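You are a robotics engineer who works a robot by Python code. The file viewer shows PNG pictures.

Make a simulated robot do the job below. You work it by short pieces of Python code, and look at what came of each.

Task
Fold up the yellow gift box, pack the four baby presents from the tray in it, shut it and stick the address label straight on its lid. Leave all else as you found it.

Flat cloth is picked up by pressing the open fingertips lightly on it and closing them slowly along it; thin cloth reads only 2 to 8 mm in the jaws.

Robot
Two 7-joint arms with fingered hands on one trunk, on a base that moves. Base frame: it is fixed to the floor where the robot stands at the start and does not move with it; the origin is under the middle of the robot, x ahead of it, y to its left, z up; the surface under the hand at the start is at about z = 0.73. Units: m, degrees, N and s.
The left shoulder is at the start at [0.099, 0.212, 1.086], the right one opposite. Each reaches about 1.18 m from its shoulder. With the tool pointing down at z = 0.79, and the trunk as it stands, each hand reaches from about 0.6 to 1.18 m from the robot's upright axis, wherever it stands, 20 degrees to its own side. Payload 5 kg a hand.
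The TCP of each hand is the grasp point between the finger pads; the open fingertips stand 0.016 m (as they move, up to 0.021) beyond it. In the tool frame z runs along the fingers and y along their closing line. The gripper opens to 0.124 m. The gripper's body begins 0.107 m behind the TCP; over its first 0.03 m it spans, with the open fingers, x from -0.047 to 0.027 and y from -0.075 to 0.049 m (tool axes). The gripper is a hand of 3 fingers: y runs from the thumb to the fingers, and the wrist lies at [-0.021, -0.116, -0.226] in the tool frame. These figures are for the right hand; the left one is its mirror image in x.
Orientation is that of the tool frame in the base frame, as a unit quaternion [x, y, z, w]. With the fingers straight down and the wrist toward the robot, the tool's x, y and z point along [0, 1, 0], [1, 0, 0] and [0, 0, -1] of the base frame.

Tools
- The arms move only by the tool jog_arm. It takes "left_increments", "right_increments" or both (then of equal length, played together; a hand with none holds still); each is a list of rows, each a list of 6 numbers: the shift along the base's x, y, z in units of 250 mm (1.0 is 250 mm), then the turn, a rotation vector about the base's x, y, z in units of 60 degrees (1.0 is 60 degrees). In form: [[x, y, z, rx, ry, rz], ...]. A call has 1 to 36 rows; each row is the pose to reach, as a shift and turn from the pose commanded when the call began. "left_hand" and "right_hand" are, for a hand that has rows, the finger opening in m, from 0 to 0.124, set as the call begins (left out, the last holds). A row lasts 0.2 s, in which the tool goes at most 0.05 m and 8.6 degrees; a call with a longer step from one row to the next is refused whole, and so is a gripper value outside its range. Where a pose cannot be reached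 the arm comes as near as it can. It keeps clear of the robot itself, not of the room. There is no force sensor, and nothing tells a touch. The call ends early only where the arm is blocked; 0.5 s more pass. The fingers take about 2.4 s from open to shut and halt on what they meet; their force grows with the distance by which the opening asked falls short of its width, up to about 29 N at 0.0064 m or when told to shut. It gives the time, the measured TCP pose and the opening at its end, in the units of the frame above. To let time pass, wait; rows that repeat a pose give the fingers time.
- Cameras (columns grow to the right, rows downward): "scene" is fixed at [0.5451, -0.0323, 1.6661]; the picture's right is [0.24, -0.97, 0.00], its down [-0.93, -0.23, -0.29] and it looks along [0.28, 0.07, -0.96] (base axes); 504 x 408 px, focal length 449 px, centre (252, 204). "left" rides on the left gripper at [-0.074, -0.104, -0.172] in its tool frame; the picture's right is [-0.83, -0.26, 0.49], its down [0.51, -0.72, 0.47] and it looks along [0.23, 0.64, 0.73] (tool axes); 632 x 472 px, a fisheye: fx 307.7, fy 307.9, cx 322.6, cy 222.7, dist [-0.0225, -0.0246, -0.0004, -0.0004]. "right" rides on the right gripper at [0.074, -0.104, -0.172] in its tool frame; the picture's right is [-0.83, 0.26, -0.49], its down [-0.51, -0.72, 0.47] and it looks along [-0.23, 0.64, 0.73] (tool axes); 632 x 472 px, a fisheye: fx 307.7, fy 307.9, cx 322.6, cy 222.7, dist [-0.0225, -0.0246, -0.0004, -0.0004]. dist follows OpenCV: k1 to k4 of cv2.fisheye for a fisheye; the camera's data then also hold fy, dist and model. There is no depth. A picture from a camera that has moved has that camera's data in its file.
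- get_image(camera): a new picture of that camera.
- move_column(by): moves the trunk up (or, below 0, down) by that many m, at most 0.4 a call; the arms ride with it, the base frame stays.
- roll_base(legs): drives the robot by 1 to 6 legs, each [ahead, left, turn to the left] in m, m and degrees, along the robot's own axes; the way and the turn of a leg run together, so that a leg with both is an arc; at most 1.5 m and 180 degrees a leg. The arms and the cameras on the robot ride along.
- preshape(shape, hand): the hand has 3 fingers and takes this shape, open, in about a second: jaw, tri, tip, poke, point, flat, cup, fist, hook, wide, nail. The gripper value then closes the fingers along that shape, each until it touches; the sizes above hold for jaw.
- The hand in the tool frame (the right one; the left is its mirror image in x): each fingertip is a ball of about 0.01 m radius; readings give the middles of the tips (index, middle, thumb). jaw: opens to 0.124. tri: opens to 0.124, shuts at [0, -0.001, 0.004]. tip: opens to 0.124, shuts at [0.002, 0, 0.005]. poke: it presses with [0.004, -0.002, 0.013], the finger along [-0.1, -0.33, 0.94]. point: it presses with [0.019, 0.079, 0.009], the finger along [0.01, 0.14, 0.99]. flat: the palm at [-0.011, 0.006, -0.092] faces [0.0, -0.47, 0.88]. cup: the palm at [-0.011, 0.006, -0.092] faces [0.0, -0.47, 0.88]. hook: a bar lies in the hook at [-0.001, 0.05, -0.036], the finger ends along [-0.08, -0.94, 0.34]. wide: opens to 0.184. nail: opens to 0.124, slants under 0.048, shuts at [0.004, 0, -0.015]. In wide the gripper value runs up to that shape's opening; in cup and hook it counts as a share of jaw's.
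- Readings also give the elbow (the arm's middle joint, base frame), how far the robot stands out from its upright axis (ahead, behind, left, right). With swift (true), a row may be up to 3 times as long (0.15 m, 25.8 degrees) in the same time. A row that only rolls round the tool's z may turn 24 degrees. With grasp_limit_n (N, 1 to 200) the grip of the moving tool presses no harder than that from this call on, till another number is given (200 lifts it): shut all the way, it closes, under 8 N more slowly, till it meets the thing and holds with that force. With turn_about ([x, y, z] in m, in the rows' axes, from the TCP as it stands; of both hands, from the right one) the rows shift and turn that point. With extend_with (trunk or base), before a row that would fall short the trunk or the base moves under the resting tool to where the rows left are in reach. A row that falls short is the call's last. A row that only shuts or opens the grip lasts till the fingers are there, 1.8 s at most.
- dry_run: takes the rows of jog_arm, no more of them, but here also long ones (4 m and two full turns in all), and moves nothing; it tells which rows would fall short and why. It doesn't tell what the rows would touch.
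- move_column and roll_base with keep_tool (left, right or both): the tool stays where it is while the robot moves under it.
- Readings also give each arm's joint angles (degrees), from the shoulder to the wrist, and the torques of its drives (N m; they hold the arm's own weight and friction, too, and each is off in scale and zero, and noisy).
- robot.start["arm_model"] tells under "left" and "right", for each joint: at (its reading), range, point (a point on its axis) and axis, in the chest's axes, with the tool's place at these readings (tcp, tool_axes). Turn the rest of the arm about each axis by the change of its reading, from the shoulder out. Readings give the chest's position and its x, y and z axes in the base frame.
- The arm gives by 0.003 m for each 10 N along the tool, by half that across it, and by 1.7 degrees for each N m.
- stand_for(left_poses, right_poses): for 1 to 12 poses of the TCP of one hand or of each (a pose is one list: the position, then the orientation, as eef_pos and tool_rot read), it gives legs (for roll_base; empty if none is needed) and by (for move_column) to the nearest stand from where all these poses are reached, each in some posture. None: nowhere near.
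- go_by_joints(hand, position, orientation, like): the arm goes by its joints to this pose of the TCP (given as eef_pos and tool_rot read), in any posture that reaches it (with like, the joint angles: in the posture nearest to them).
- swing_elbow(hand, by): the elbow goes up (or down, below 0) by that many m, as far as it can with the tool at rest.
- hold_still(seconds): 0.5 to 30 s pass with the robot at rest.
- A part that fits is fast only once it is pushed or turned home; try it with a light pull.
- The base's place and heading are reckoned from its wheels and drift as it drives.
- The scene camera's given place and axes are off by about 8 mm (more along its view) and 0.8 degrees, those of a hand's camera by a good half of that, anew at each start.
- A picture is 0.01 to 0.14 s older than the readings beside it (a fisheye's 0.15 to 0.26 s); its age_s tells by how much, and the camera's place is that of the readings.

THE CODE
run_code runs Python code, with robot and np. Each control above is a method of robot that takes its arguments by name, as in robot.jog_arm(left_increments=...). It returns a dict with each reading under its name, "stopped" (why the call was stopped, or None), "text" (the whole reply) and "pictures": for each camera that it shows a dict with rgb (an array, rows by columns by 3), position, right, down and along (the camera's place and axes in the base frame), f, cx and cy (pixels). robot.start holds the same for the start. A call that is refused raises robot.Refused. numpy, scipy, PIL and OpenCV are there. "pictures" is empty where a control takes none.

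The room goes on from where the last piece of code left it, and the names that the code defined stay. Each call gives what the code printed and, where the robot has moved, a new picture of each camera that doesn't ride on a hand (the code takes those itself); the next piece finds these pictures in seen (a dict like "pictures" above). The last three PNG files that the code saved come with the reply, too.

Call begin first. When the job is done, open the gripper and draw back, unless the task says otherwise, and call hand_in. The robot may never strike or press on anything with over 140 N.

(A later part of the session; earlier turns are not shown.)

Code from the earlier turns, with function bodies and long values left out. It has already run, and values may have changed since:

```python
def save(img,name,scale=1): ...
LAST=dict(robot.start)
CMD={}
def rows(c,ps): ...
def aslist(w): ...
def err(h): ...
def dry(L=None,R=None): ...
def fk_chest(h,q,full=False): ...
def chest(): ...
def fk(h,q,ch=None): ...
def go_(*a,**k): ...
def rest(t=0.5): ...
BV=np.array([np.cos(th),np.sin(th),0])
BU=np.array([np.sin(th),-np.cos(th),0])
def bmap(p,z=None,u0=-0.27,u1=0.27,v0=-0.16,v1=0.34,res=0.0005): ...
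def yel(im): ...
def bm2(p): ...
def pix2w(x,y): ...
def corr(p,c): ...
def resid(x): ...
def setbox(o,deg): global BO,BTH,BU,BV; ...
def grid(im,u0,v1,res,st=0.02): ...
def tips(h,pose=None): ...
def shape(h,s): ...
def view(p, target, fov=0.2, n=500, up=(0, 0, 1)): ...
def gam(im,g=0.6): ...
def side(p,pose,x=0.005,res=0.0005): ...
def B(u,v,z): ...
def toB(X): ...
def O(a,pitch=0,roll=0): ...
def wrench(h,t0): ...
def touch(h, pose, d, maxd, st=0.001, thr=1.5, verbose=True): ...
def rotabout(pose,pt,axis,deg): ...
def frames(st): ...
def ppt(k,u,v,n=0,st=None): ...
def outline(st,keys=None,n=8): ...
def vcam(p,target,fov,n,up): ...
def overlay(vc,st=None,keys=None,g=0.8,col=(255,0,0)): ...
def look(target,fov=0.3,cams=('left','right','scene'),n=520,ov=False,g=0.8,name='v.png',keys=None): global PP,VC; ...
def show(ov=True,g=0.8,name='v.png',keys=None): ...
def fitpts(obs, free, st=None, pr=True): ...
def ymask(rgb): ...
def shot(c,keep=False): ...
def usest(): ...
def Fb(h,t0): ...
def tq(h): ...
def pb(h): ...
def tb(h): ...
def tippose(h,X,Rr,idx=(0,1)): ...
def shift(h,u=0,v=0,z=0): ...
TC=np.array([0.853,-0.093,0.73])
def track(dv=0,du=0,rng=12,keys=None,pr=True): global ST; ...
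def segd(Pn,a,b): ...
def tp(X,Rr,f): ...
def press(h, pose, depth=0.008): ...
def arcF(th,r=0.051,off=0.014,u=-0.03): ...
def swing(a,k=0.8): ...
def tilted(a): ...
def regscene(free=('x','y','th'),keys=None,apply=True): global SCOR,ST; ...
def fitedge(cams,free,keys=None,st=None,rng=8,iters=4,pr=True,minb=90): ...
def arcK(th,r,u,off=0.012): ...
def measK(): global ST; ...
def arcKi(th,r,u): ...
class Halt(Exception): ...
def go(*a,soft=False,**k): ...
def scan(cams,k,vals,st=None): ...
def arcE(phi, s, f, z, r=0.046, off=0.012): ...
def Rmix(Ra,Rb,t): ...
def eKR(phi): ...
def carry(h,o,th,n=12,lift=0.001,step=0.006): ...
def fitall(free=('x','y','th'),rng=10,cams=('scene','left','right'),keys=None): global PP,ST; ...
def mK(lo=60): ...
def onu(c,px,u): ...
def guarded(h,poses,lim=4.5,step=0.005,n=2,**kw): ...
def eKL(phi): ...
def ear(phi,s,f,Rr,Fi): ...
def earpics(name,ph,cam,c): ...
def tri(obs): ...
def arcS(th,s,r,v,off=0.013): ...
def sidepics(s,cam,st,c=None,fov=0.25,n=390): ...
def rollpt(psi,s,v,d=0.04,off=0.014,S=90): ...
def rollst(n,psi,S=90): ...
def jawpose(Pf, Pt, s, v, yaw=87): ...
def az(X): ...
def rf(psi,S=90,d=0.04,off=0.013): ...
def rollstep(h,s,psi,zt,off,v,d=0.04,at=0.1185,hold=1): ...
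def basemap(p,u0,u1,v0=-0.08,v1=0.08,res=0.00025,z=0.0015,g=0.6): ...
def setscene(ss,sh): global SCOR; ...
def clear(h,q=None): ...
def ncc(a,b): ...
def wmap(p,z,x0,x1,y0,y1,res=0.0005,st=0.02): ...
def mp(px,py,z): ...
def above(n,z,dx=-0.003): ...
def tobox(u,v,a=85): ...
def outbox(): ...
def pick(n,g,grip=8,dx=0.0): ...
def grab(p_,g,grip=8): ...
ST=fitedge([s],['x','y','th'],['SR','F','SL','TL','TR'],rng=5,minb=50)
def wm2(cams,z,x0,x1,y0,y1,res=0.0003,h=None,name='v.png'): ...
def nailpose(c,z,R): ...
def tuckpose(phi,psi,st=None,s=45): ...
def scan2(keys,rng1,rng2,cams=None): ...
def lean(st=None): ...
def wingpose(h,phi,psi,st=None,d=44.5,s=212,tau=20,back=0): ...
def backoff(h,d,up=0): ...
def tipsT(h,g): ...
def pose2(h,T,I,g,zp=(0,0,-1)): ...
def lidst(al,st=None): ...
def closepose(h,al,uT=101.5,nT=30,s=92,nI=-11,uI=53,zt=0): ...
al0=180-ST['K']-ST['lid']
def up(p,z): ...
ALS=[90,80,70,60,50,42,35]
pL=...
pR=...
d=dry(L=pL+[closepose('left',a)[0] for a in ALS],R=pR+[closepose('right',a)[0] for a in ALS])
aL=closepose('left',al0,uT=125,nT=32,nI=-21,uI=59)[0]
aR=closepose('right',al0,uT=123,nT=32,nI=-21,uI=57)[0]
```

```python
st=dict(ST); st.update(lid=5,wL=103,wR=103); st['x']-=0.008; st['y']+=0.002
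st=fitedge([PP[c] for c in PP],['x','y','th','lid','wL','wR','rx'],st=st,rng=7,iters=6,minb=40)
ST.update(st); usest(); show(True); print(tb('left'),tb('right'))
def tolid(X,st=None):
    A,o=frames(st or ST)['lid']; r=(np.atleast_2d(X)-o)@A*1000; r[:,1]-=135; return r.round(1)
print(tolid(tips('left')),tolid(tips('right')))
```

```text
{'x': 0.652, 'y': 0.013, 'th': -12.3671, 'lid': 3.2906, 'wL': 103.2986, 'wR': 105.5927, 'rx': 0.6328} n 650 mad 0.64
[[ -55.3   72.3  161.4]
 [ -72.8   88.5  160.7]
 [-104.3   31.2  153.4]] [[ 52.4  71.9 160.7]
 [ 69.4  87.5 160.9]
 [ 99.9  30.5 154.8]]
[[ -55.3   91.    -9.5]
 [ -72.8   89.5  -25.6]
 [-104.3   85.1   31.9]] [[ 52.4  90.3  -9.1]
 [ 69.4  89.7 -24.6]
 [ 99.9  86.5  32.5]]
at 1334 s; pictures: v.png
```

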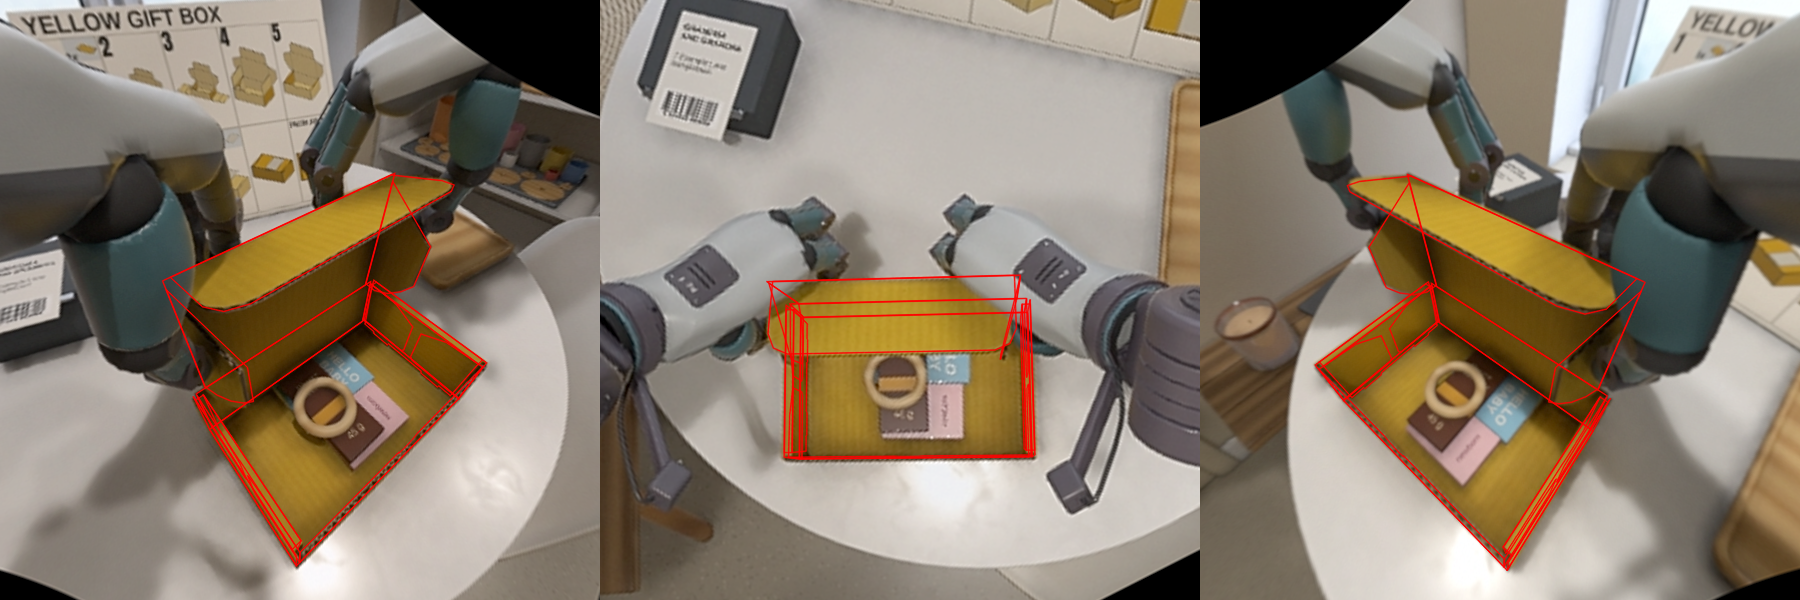

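```python
ST['rx']=0
def cp(a,s,**k): return dict(L=closepose('left',a,s=s,uT=103,nI=-9.5,uI=53,**k)[0],R=closepose('right',a,s=s,uT=103,nI=-9.5,uI=53,**k)[0])
for a,s in ((87,87),(82,83),(76,79),(70,76)):
    go(**cp(a,s),step=0.003,rstep=2,quiet=True); print(a,err('left')[0].round(1),err('right')[0].round(1))
ST.update(lidst(71)); ST.update(wL=100,wR=100)
look(B(0.0,0.03,0.11),[0.5,0.5,0.5],cams=('left','scene','right'),n=600,ov=True)
```

```text
87 [-0.1  0.7 -0. ] [ 0.6 -1.4  0.1]
82 [ 0.5 -0.2  1. ] [ 1.1 -0.7  0.7]
76 [0.1 0.4 0.5] [1.6 0.2 0.1]
70 [ 1.7 -0.6 -0.5] [ 0.1 -1.4 -0.1]
at 1339 s; pictures: scene, v.png
```

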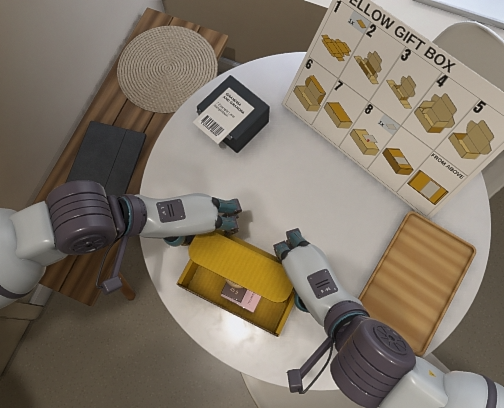

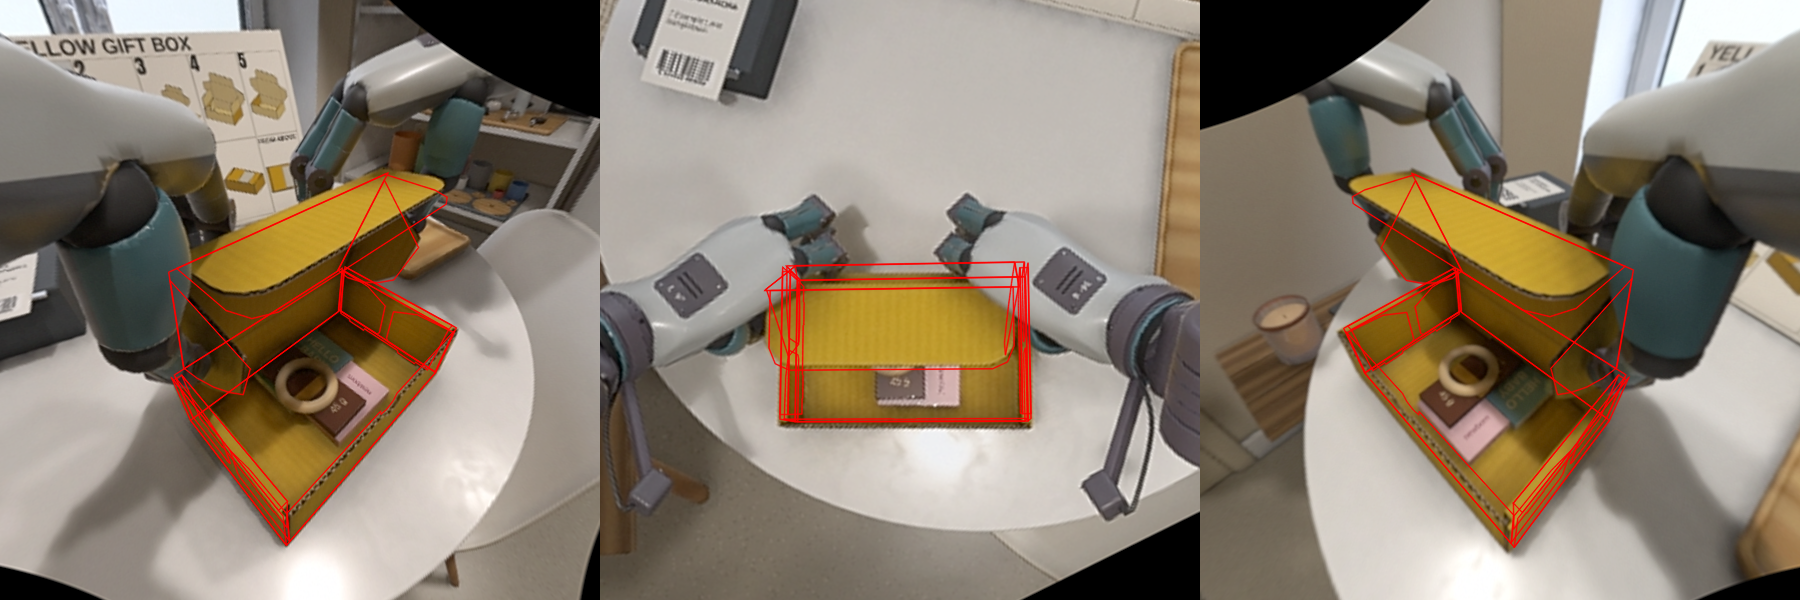

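```python
st=fitedge([PP[c] for c in PP],['x','y','th','lid','wL','wR'],rng=6,iters=6,minb=40); ST.update(st); usest()
for a,s in ((66,74),(59,72.5),(52,72)):
    go(**cp(a,s),step=0.003,rstep=2,quiet=True); print(a,err('left')[0].round(1),err('right')[0].round(1),clear('left'),clear('right'))
ST.update(lidst(53))
look(B(0.0,0.02,0.10),[0.45,0.45,0.45],cams=('left','scene','right'),n=600,ov=False)
```

```text
{'x': 0.6476, 'y': 0.0144, 'th': -12.2425, 'lid': 16.5941, 'wL': 95.6762, 'wR': 91.7769} n 624 mad 0.49
66 [ 1.2 -0.3  0.9] [ 0.8 -1.2 -0.5] ('handle', 0.059) ('chair', 0.182)
59 [0.3 0.3 1.4] [ 0.3 -1.3  0.2] ('handle', 0.053) ('chair', 0.164)
52 [ 1.9 -0.3  1.4] [ 0.9 -0.5 -1.3] ('handle', 0.051) ('chair', 0.146)
at 1343 s; pictures: scene, v.png
```

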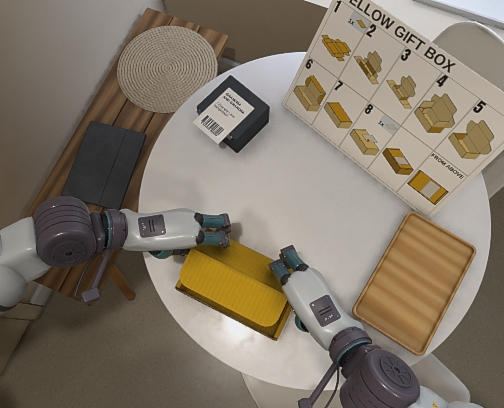

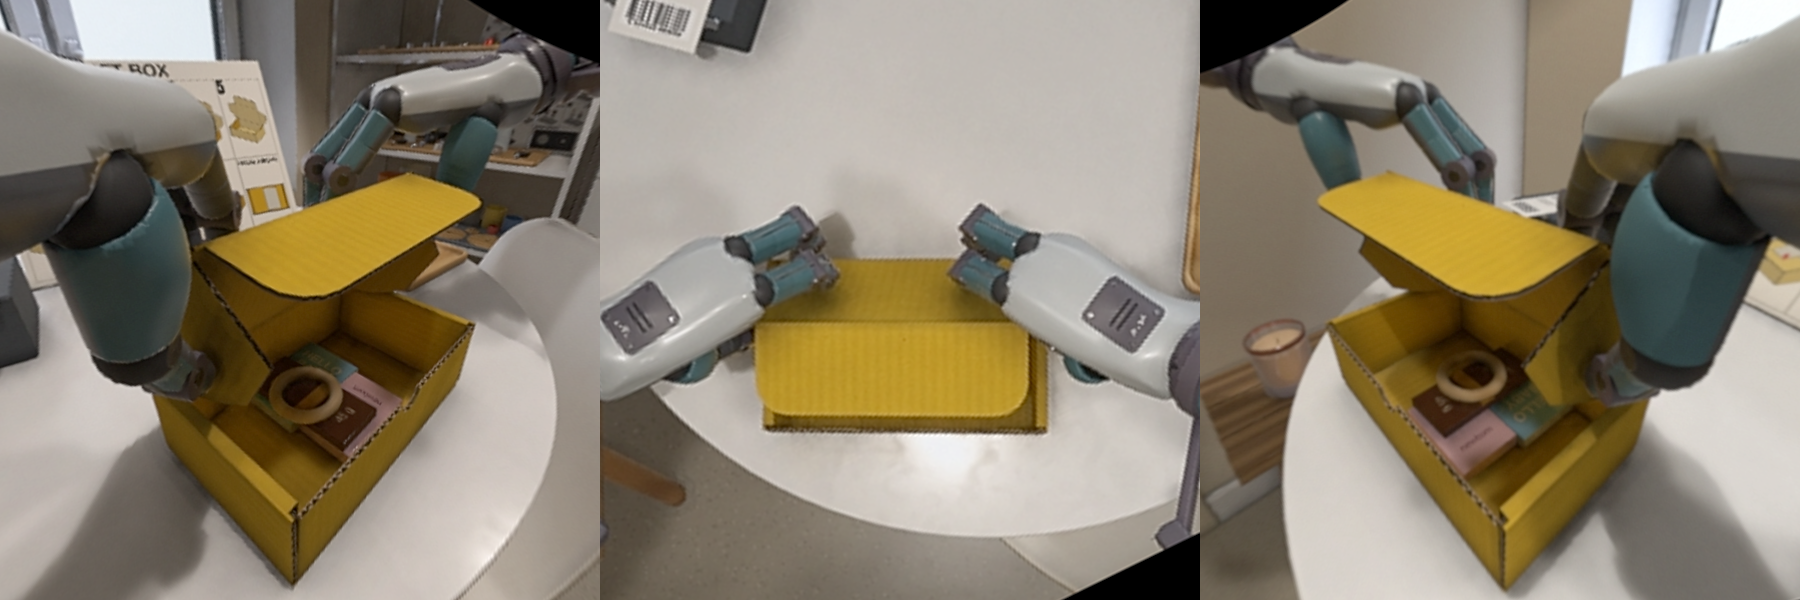

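```python
st=fitedge([PP[c] for c in PP],['x','y','th','lid'],rng=6,iters=6,minb=40); ST.update(st); usest()
for a,s in ((47,72.5),(42,74),(37,77)):
    go(**cp(a,s),step=0.003,rstep=2,quiet=True); print(a,err('left')[0].round(1),err('right')[0].round(1),clear('left'),clear('right'))
ST.update(lidst(38))
look(B(0.0,0.0,0.09),[0.45,0.45,0.45],cams=('left','scene','right'),n=600,ov=False)
st=fitedge([PP[c] for c in PP],['x','y','th','lid','tuck'],rng=6,iters=6,minb=40); ST.update(st); usest(); show(True,name='w.png')
print(tolid(tips('left')),tolid(tips('right')))
```

```text
{'x': 0.6388, 'y': 0.0158, 'th': -12.8647, 'lid': 34.4688} n 615 mad 0.41
47 [1.2 0.5 0.4] [ 0.5  0.4 -0.5] ('handle', 0.049) ('chair', 0.133)
42 [ 0.8 -0.5  0.7] [ 1.1 -2.6 -0.6] ('handle', 0.052) ('chair', 0.126)
37 [1.6 0.  0.6] [ 1.8 -0.9  0.1] ('handle', 0.055) ('chair', 0.118)
{'x': 0.6225, 'y': 0.0189, 'th': -13.0142, 'lid': 43.8729, 'tuck': 63.0043} n 526 mad 0.51
[[ -54.3   66.2   -9.1]
 [ -68.6   50.4  -23.1]
 [-103.2   59.5   28. ]] [[ 52.9  65.4  -8.7]
 [ 65.1  50.2 -23.2]
 [102.1  57.6  28.9]]
at 1347 s; pictures: scene, v.png, w.png
```

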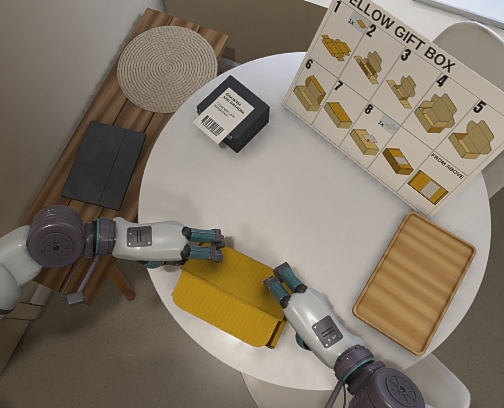

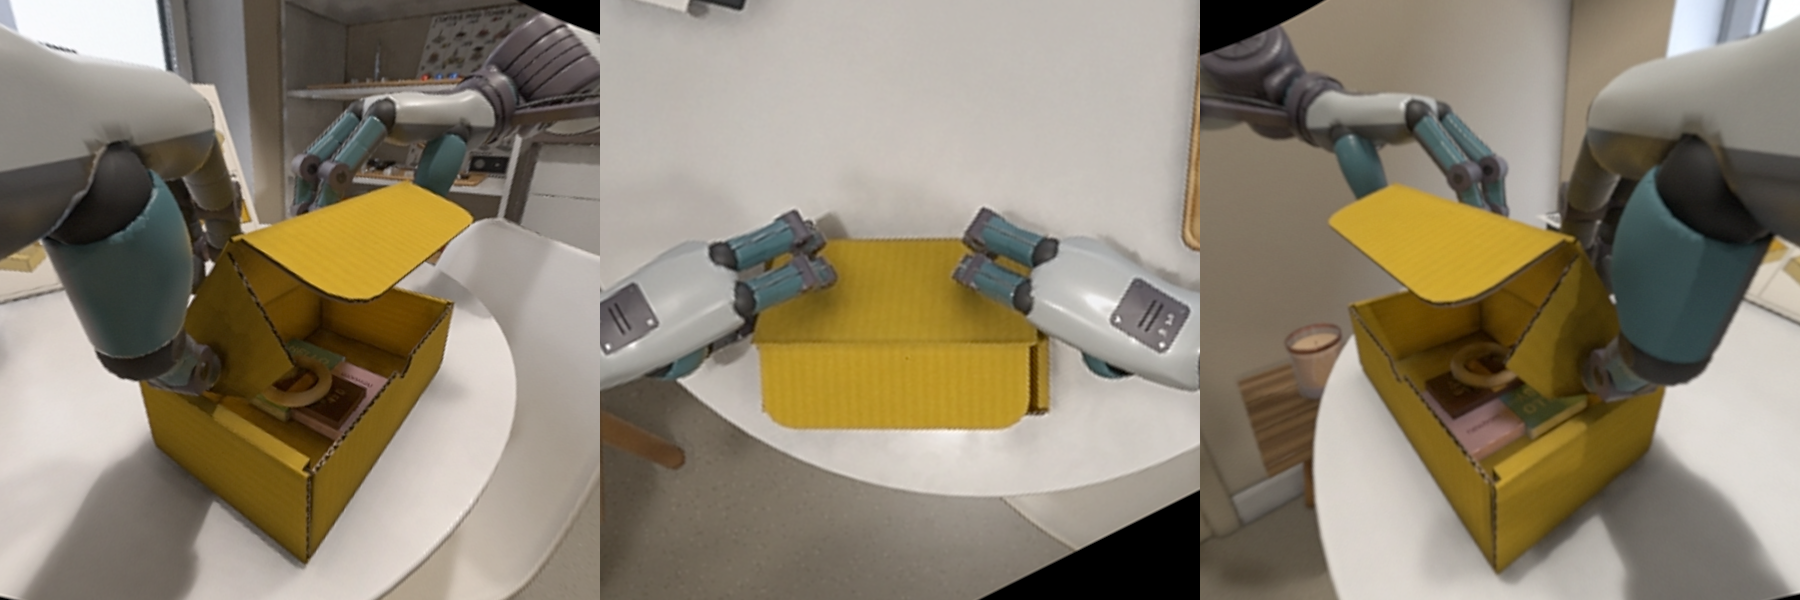

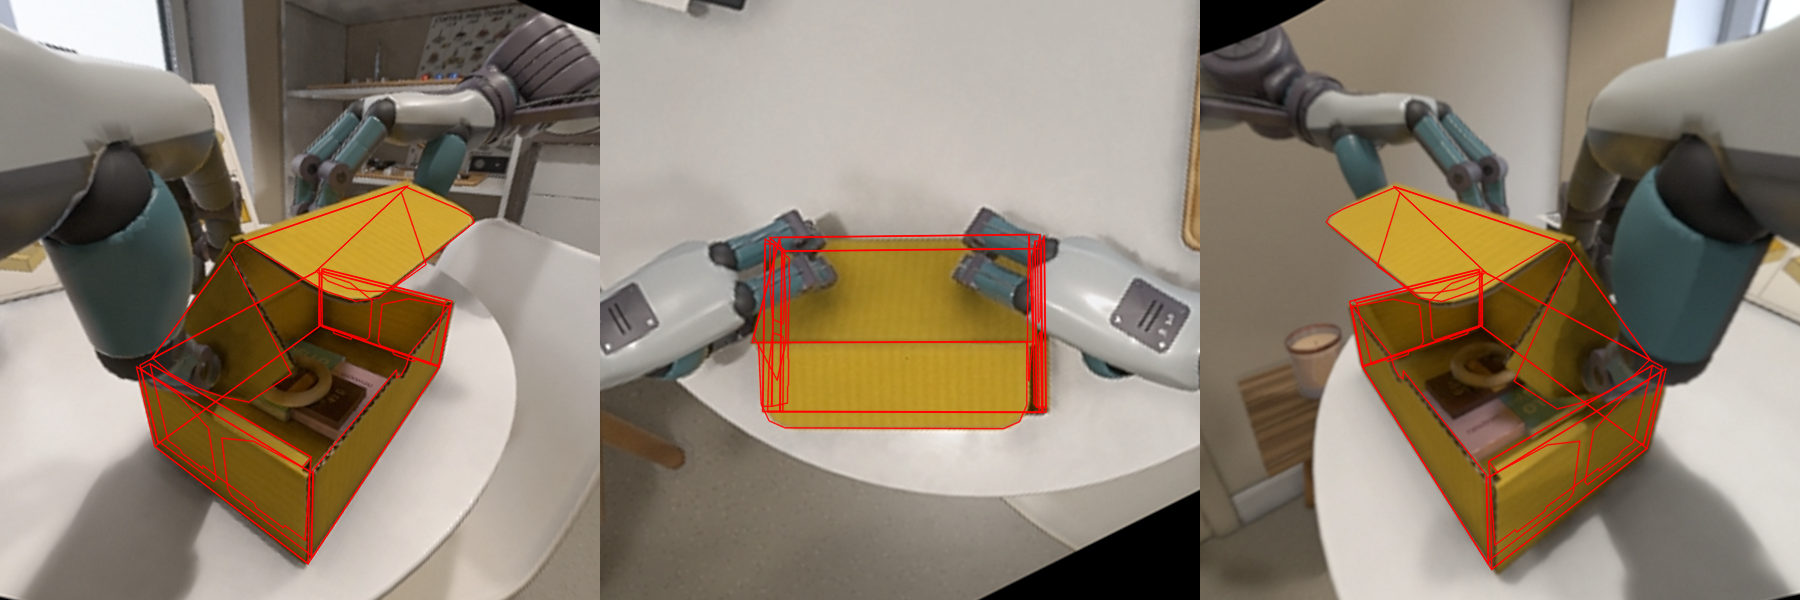

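```python
print('edge gap',[round(0.382-np.linalg.norm(B(u,-0.067,0)[:2]-np.array(TC)[:2]),3) for u in (-0.108,0.108)])
for g0,g1 in ((0.0425,0.052),(0.052,0.062),(0.062,0.074)):
    P={h:(CMD[h][0]+CMD[h][1].apply([0,-(g1-g0)/2,0]),CMD[h][1]) for h in ('left','right')}
    go(L=P['left'],R=P['right'],lh=g1,rh=g1,quiet=True)
print(tb('left'),tb('right'))
go(L=shift('left',z=-0.012,v=0.002),R=shift('right',z=-0.012,v=0.002),step=0.002)
ST.update(lidst(37))
look(B(0.0,0.0,0.09),[0.45,0.45,0.45],cams=('left','scene','right'),n=600,ov=False)
st=fitedge([PP[c] for c in PP],['x','y','th','lid','tuck'],rng=7,iters=6,minb=40); ST.update(st); usest()
print(tolid(tips('left')),tolid(tips('right')))
```

```text
edge gap [np.float64(0.025), np.float64(0.061)]
[[ -52.8   29.2  124.8]
 [ -67.7   50.2  121.3]
 [-125.8  -10.1   76.6]] [[ 51.9  32.  124.2]
 [ 67.1  50.2 121.1]
 [125.3  -8.5  75.3]]
l pos [0.659  0.1068 0.8226] err [ 1.7 -0.3  1.4] [-0.2  0.3  0.1] gap 0.0731 q [ 66  60 -49 110 115 -35 -52] elb [0.27 0.6  0.98]
r pos [ 0.6178 -0.0743  0.8221] err [1.9 0.2 0.9] [ 0.  -0.1 -0.2] gap 0.0739 q [ 85  60 -80 126  18 -22  53] elb [ 0.26 -0.62  1.03]
{'x': 0.6149, 'y': 0.0202, 'th': -11.8514, 'lid': 44.8229, 'tuck': 64.312} n 539 mad 0.52
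[[ -53.    50.9  -11.2]
 [ -67.4   33.6  -24.1]
 [-126.8   42.3   49.5]] [[ 52.6  49.4  -9. ]
 [ 66.8  35.6 -21.7]
 [123.6  43.8  53.4]]
at 1351 s; pictures: scene, v.png
```

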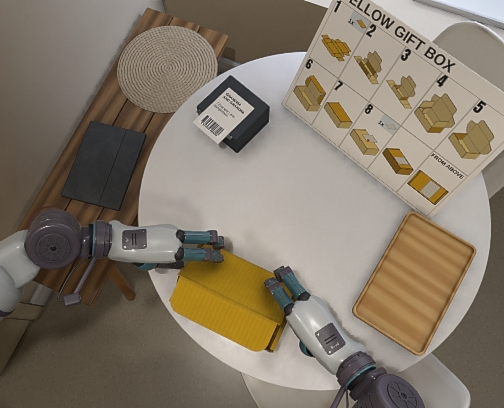

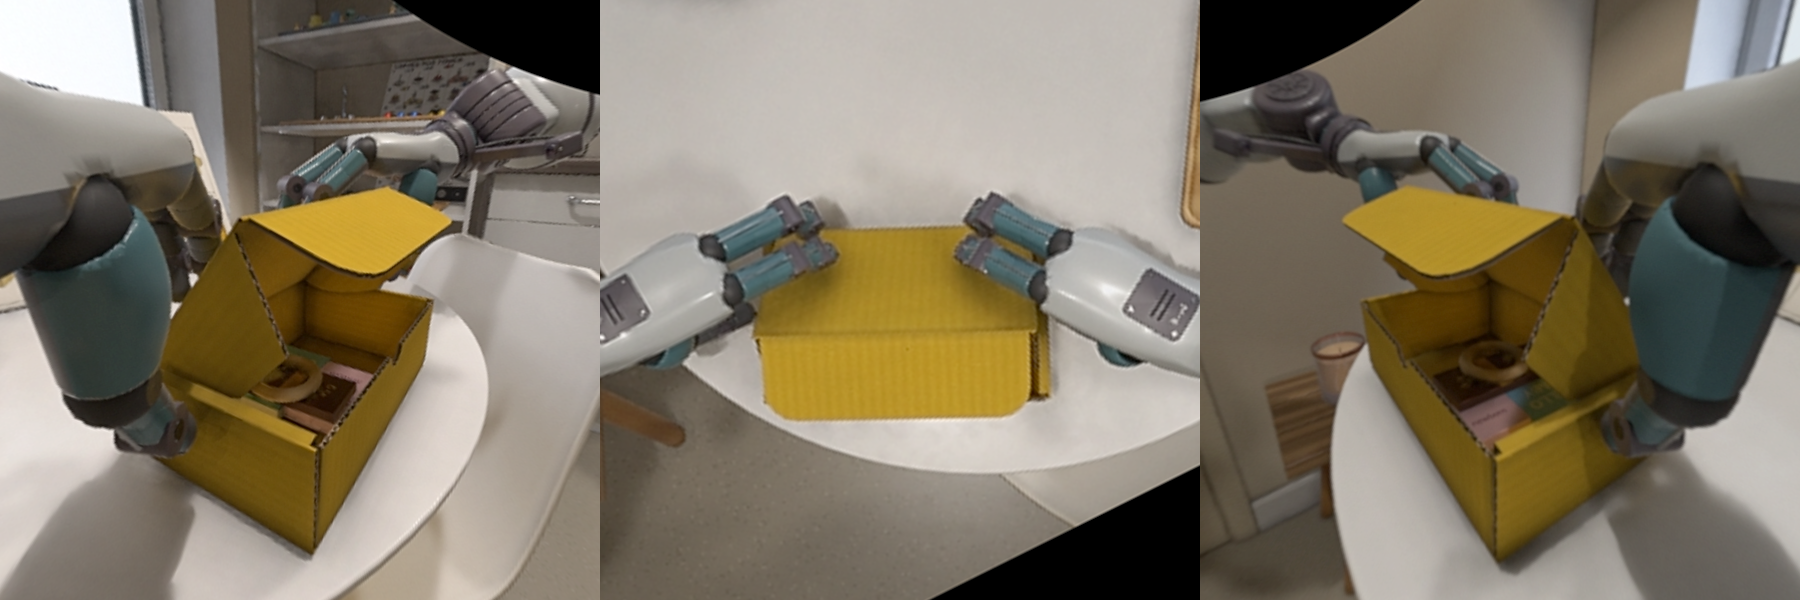

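```python
vs=[vcam(PP['left'],B(-0.1,0.01,0.075),0.14,700,(0,0,1)),vcam(PP['right'],B(0.1,0.01,0.075),0.14,700,(0,0,1))]
vs2=[vcam(PP['right'],B(-0.1,0.01,0.075),0.14,700,(0,0,1)),vcam(PP['left'],B(0.1,0.01,0.075),0.14,700,(0,0,1))]
save(np.vstack([np.hstack([gam(v['rgb'],0.6) for v in vs]),np.hstack([gam(v['rgb'],0.55) for v in vs2])]),'v.png')
print(tb('left'),tb('right'))
```

```text
[[ -53.    41.   113.8]
 [ -67.4   62.3  110.3]
 [-126.8    3.2   65.6]] [[ 52.6  40.5 111.1]
 [ 66.8  59.2 110. ]
 [123.6  -0.7  63.9]]
at 1351 s; pictures: v.png
```

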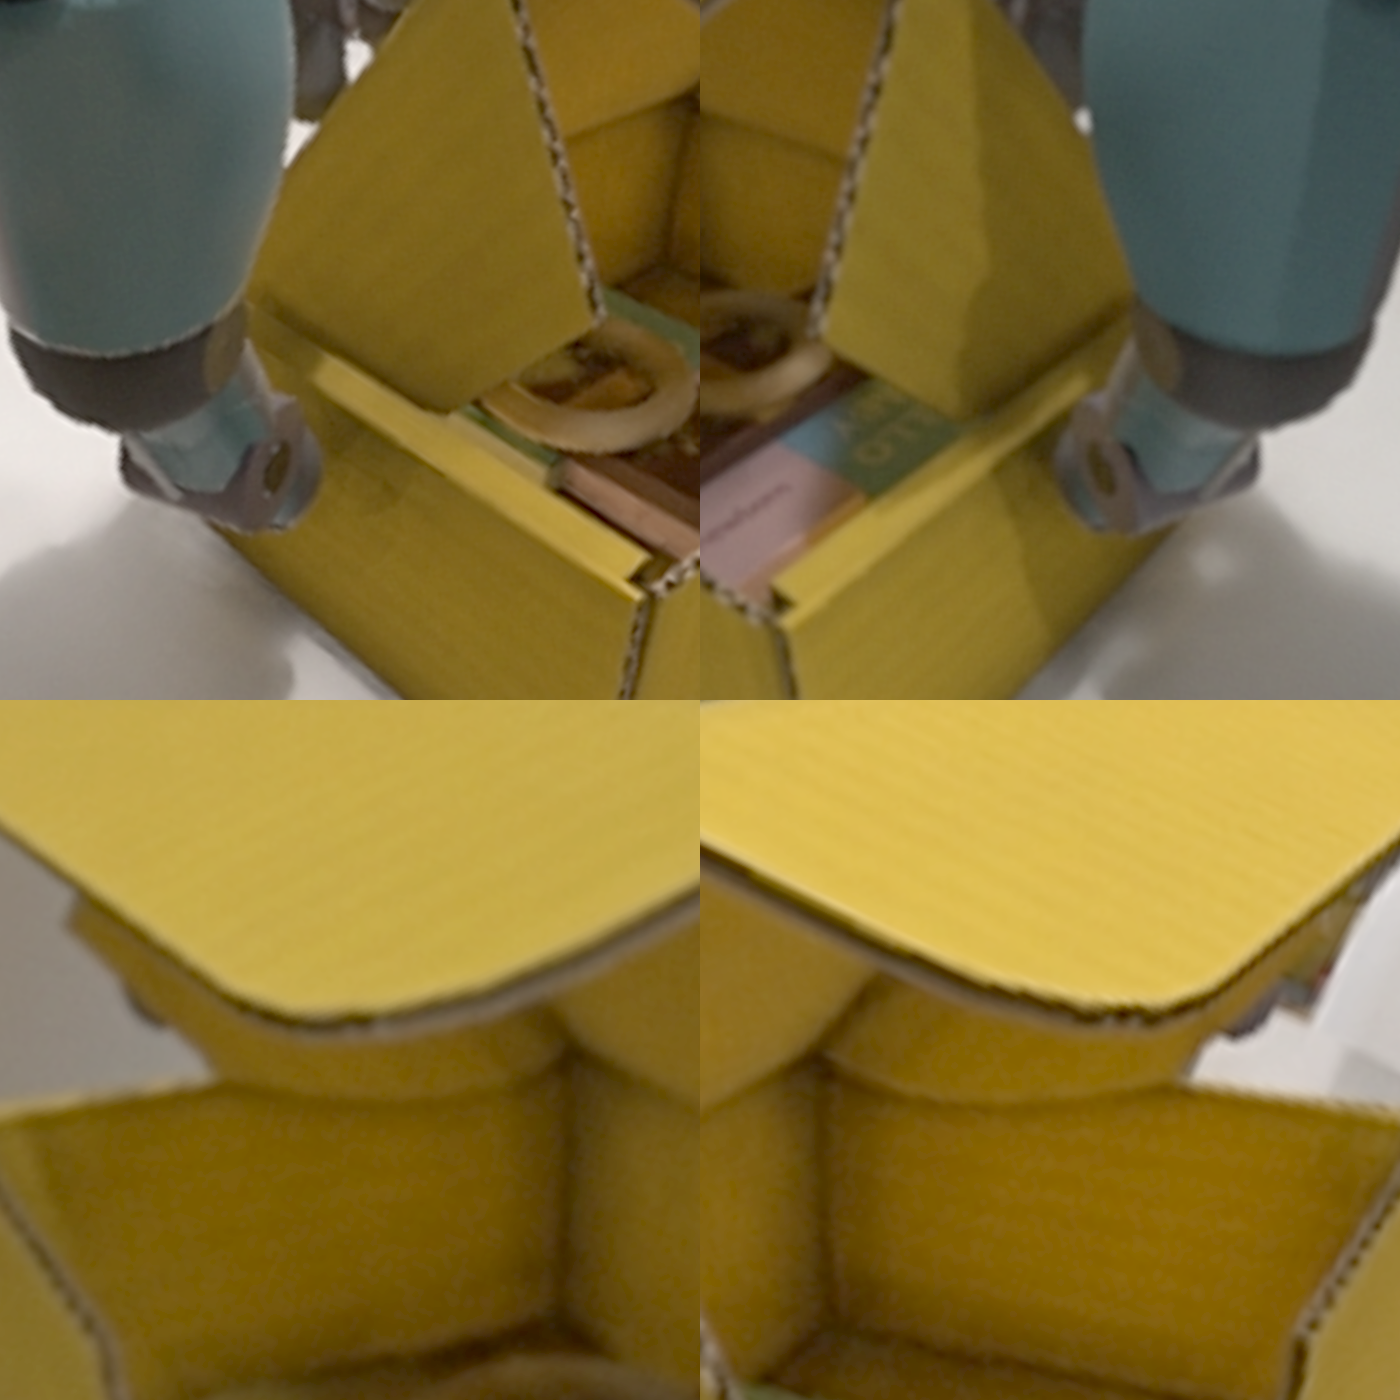

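```python
go(L=shift('left',u=0.005,z=-0.001),R=shift('right',u=-0.002),step=0.003,quiet=True)
for i in range(4):
    go(L=shift('left',u=0.002),R=shift('right',u=-0.002),step=0.003,quiet=True)
    eL,eR=err('left')[0]@BU,err('right')[0]@BU
    print(i,round(eL,1),round(eR,1),tb('left')[2],tb('right')[2],LAST['left_finger_gap'],LAST['right_finger_gap'])
    if eR-eL>5: break
look(B(0.0,0.0,0.07),[0.4,0.45,0.4],cams=('left','scene','right'),n=600,ov=False)
```

```text
0 0.4 -0.0 [-119.3    1.9   64. ] [120.4  -1.5  62. ] 0.0732 0.0743
1 0.4 0.5 [-117.9    1.6   63.6] [120.7  -2.6  62.2] 0.0734 0.0748
2 -1.2 2.5 [-117.7    2.5   63.1] [121.2  -4.2  63.1] 0.0761 0.0745
3 -1.5 1.8 [-118.6    2.2   63.3] [118.8  -2.   62.3] 0.0751 0.0757
at 1355 s; pictures: scene, v.png
```

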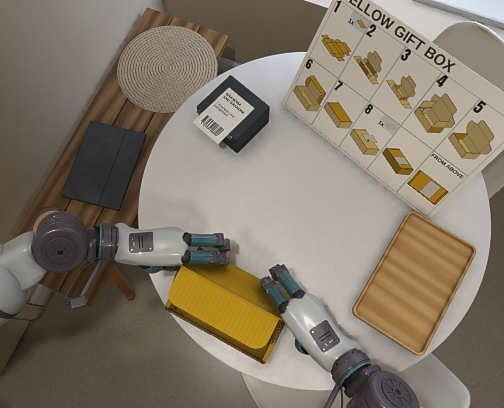

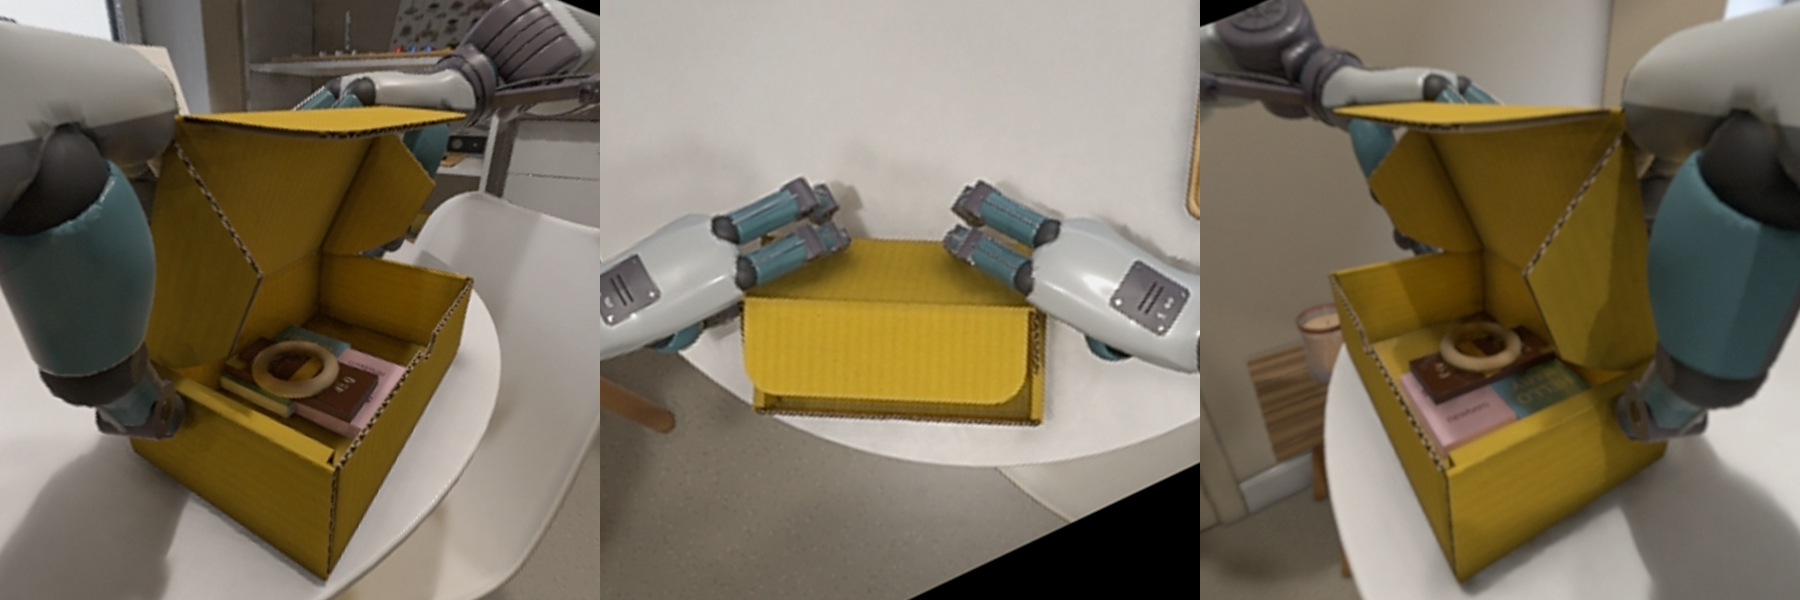

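```python
go(L=shift('left',u=0.0012),R=shift('right',u=-0.0012),quiet=True)
go(L=shift('left',v=0.03),R=shift('right',v=0.03),step=0.004)
p=shot('scene'); save(p['rgb'],'w.png',2)
```

```text
l pos [0.6854 0.0907 0.8209] err [1.6 3.7 0.7] [ 0.6  0.2 -0.3] gap 0.0733 q [ 70  56 -51 106 112 -37 -50] elb [0.3  0.58 0.97]
r pos [ 0.6484 -0.0732  0.8204] err [ 0.9 -3.5 -0.8] [-0.8  0.1  0.3] gap 0.0742 q [ 90  58 -83 122  23 -21  50] elb [ 0.28 -0.61  1.03]
at 1357 s; pictures: scene, w.png
```

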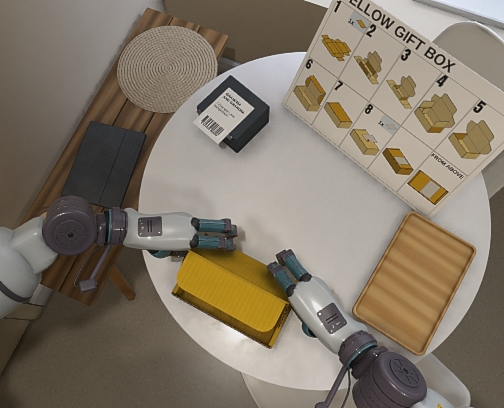

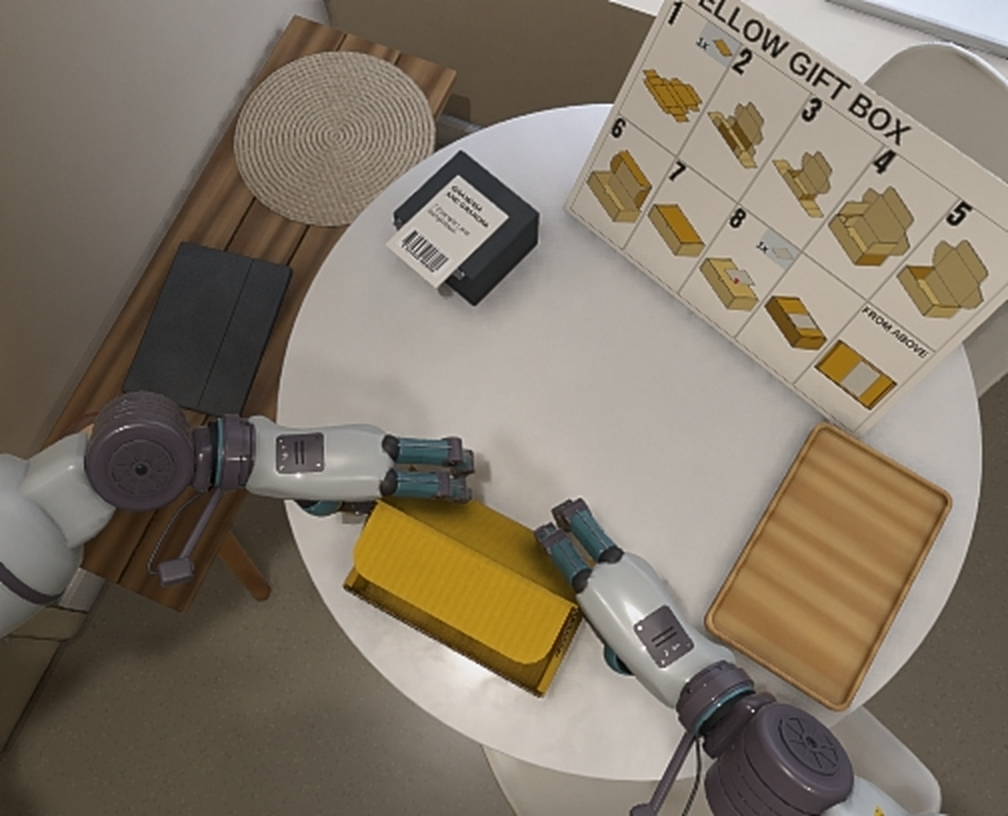

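```python
go(L=shift('left',v=0.10),R=shift('right',v=0.10),step=0.006)
d=BV*(0.13-0.017); ST['x']+=d[0]; ST['y']+=d[1]; ST['th']=-14; ST.update(lidst(65)); ST.update(wL=88,wR=88); usest()
fitall(('x','y','th','lid','tuck'),rng=10)
look(B(0.0,0.0,0.09),[0.45,0.45,0.45],cams=('left','scene','right'),n=600,ov=True)
print(tb('left'),tb('right'),tolid(tips('left')),tolid(tips('right')))
vs=[vcam(PP['left'],B(-0.1,0.04,0.075),0.14,600,(0,0,1)),vcam(PP['right'],B(0.1,0.04,0.075),0.14,600,(0,0,1))]
vs2=[vcam(PP['right'],B(-0.1,0.04,0.075),0.14,600,(0,0,1)),vcam(PP['left'],B(0.1,0.04,0.075),0.14,600,(0,0,1))]
save(np.vstack([np.hstack([gam(v['rgb'],0.6) for v in vs]),np.hstack([gam(v['rgb'],0.55) for v in vs2])]),'w.png')
```

```text
l pos [0.7832 0.0702 0.8205] err [1.6 3.7 0.3] [ 0.6  0.1 -0.3] gap 0.0739 q [ 77  46 -51  90 112 -44 -54] elb [0.37 0.52 0.95]
r pos [ 0.745  -0.0951  0.819 ] err [-0.4 -4.8 -2.2] [-0.9  0.2  0.3] gap 0.0736 q [104  53 -95 108  35 -11  44] elb [ 0.34 -0.59  1.08]
{'x': 0.7223, 'y': -0.0033, 'th': -13.8967, 'lid': 25.9052, 'tuck': 65.4803} n 510 mad 0.65
[[ -45.8   58.   109.7]
 [ -60.4   79.1  107.8]
 [-118.    17.4   63.4]] [[ 43.6  60.3 107.3]
 [ 56.7  79.9 106.4]
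 [117.2  22.1  63.1]] [[ -45.8   40.9   -7.8]
 [ -60.4   30.4  -26.1]
 [-118.    16.1   48.5]] [[ 43.6  37.8  -8.8]
 [ 56.7  28.8 -26.3]
 [117.2  13.8  44.4]]
at 1361 s; pictures: scene, v.png, w.png
```

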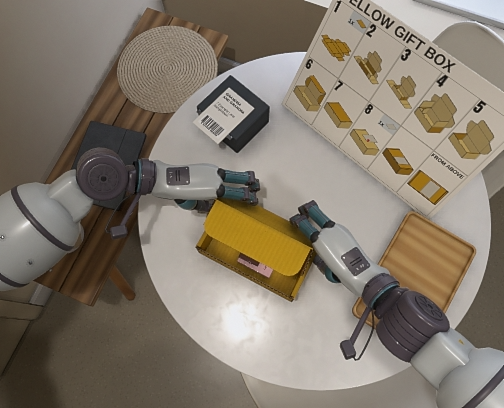

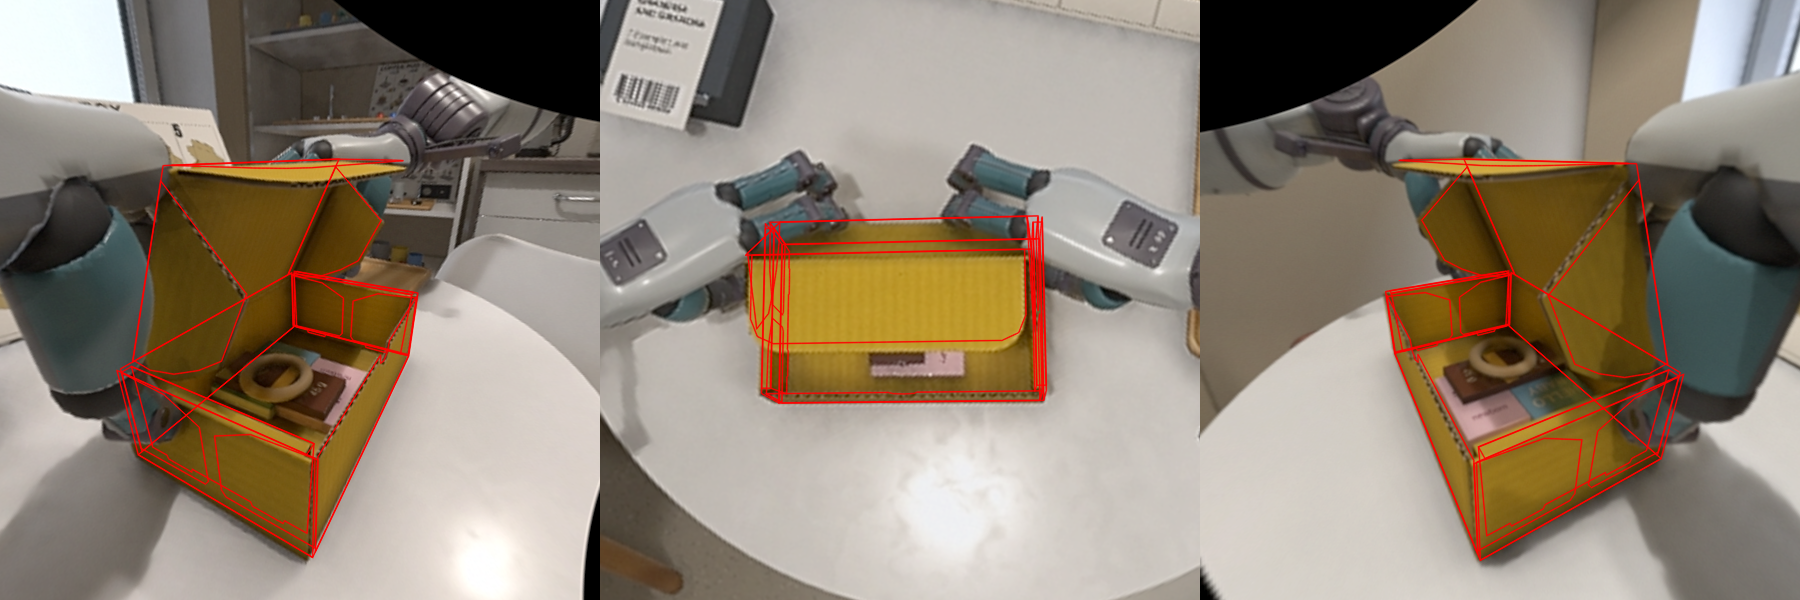

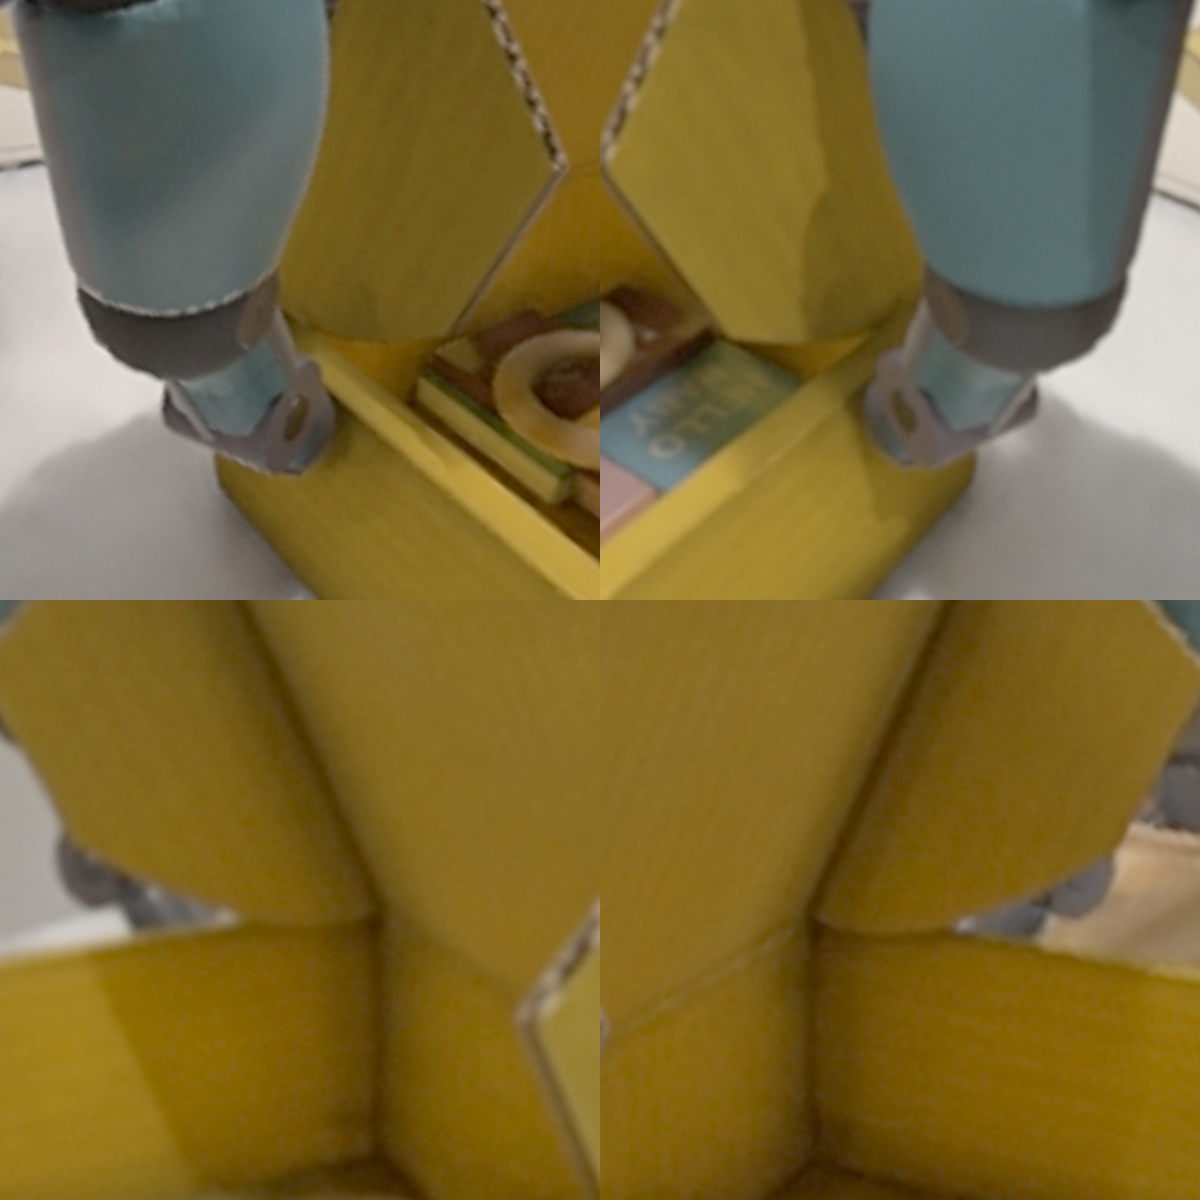

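```python
G=0.074
TT={h:CMD[h][0]+CMD[h][1].apply(tipsT(h,G)[1]) for h in ('left','right')}
print({h:(toB(TT[h])*1000).round(1) for h in TT})
def clamppose(h,al,s,g,zt=0,nI=-8.5):
    sg=-1 if h=='left' else 1; I=ppt('lid',0,135+s,nI,lidst(al)); T=TT[h]
    It,Tt=tipsT(h,g); D=np.linalg.norm(It-Tt); d=toB(I)-toB(T)
    du=np.sqrt(D**2-d[1]**2-d[2]**2); I=I+BU*(toB(T)[0]-sg*du)
    return pose2(h,T,I,g,-np.array([0,0,1.])+zt*BV)
SEQ=[(60,47,.074,0),(55,55,.074,0.05),(50,60,.074,0.12),(45,64,.074,0.2),(40,68,.074,0.27),(34,70,.0705,0.33),(28,70,.066,0.38),(22,70,.062,0.42),(16,70,.058,0.45),(11,70,.0545,0.47)]
print(dry(L=[clamppose('left',*q) for q in SEQ],R=[clamppose('right',*q) for q in SEQ]))
for q in SEQ[:4]:
    go(L=clamppose('left',*q),R=clamppose('right',*q),step=0.003,rstep=2,quiet=True); print(q,err('left')[0].round(1),err('right')[0].round(1),clear('left'),clear('right'))
ST.update(lidst(46))
look(B(0.0,0.0,0.09),[0.4,0.45,0.4],cams=('left','scene','right'),n=600,ov=True)
```

```text
{'left': array([-113.8,   17.9,   62.7]), 'right': array([111.6,  21.5,  63.7])}
every row is in reach
left fingertips at the last pose, as now bent (base frame): [[0.732, 0.033, 0.825], [0.754, 0.029, 0.834], [0.771, 0.111, 0.788]]
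right fingertips at the last pose, as now bent (base frame): [[0.714, -0.038, 0.824], [0.736, -0.044, 0.833], [0.716, -0.126, 0.79]]
(60, 47, 0.074, 0) [ 1.5  3.7 -1.2] [ 0.1 -4.5 -1.3] ('wall', 0.135) ('chair', 0.127)
(55, 55, 0.074, 0.05) [ 1.4  4.1 -0. ] [-1.4 -4.5 -1.3] ('wall', 0.141) ('chair', 0.119)
(50, 60, 0.074, 0.12) [1.6 4.6 0.7] [ 0.2 -2.2 -0. ] ('table', 0.137) ('chair', 0.115)
(45, 64, 0.074, 0.2) [ 2.8  3.  -0.5] [ 0.3 -5.  -1.9] ('table', 0.131) ('chair', 0.109)
at 1366 s; pictures: scene, v.png
```

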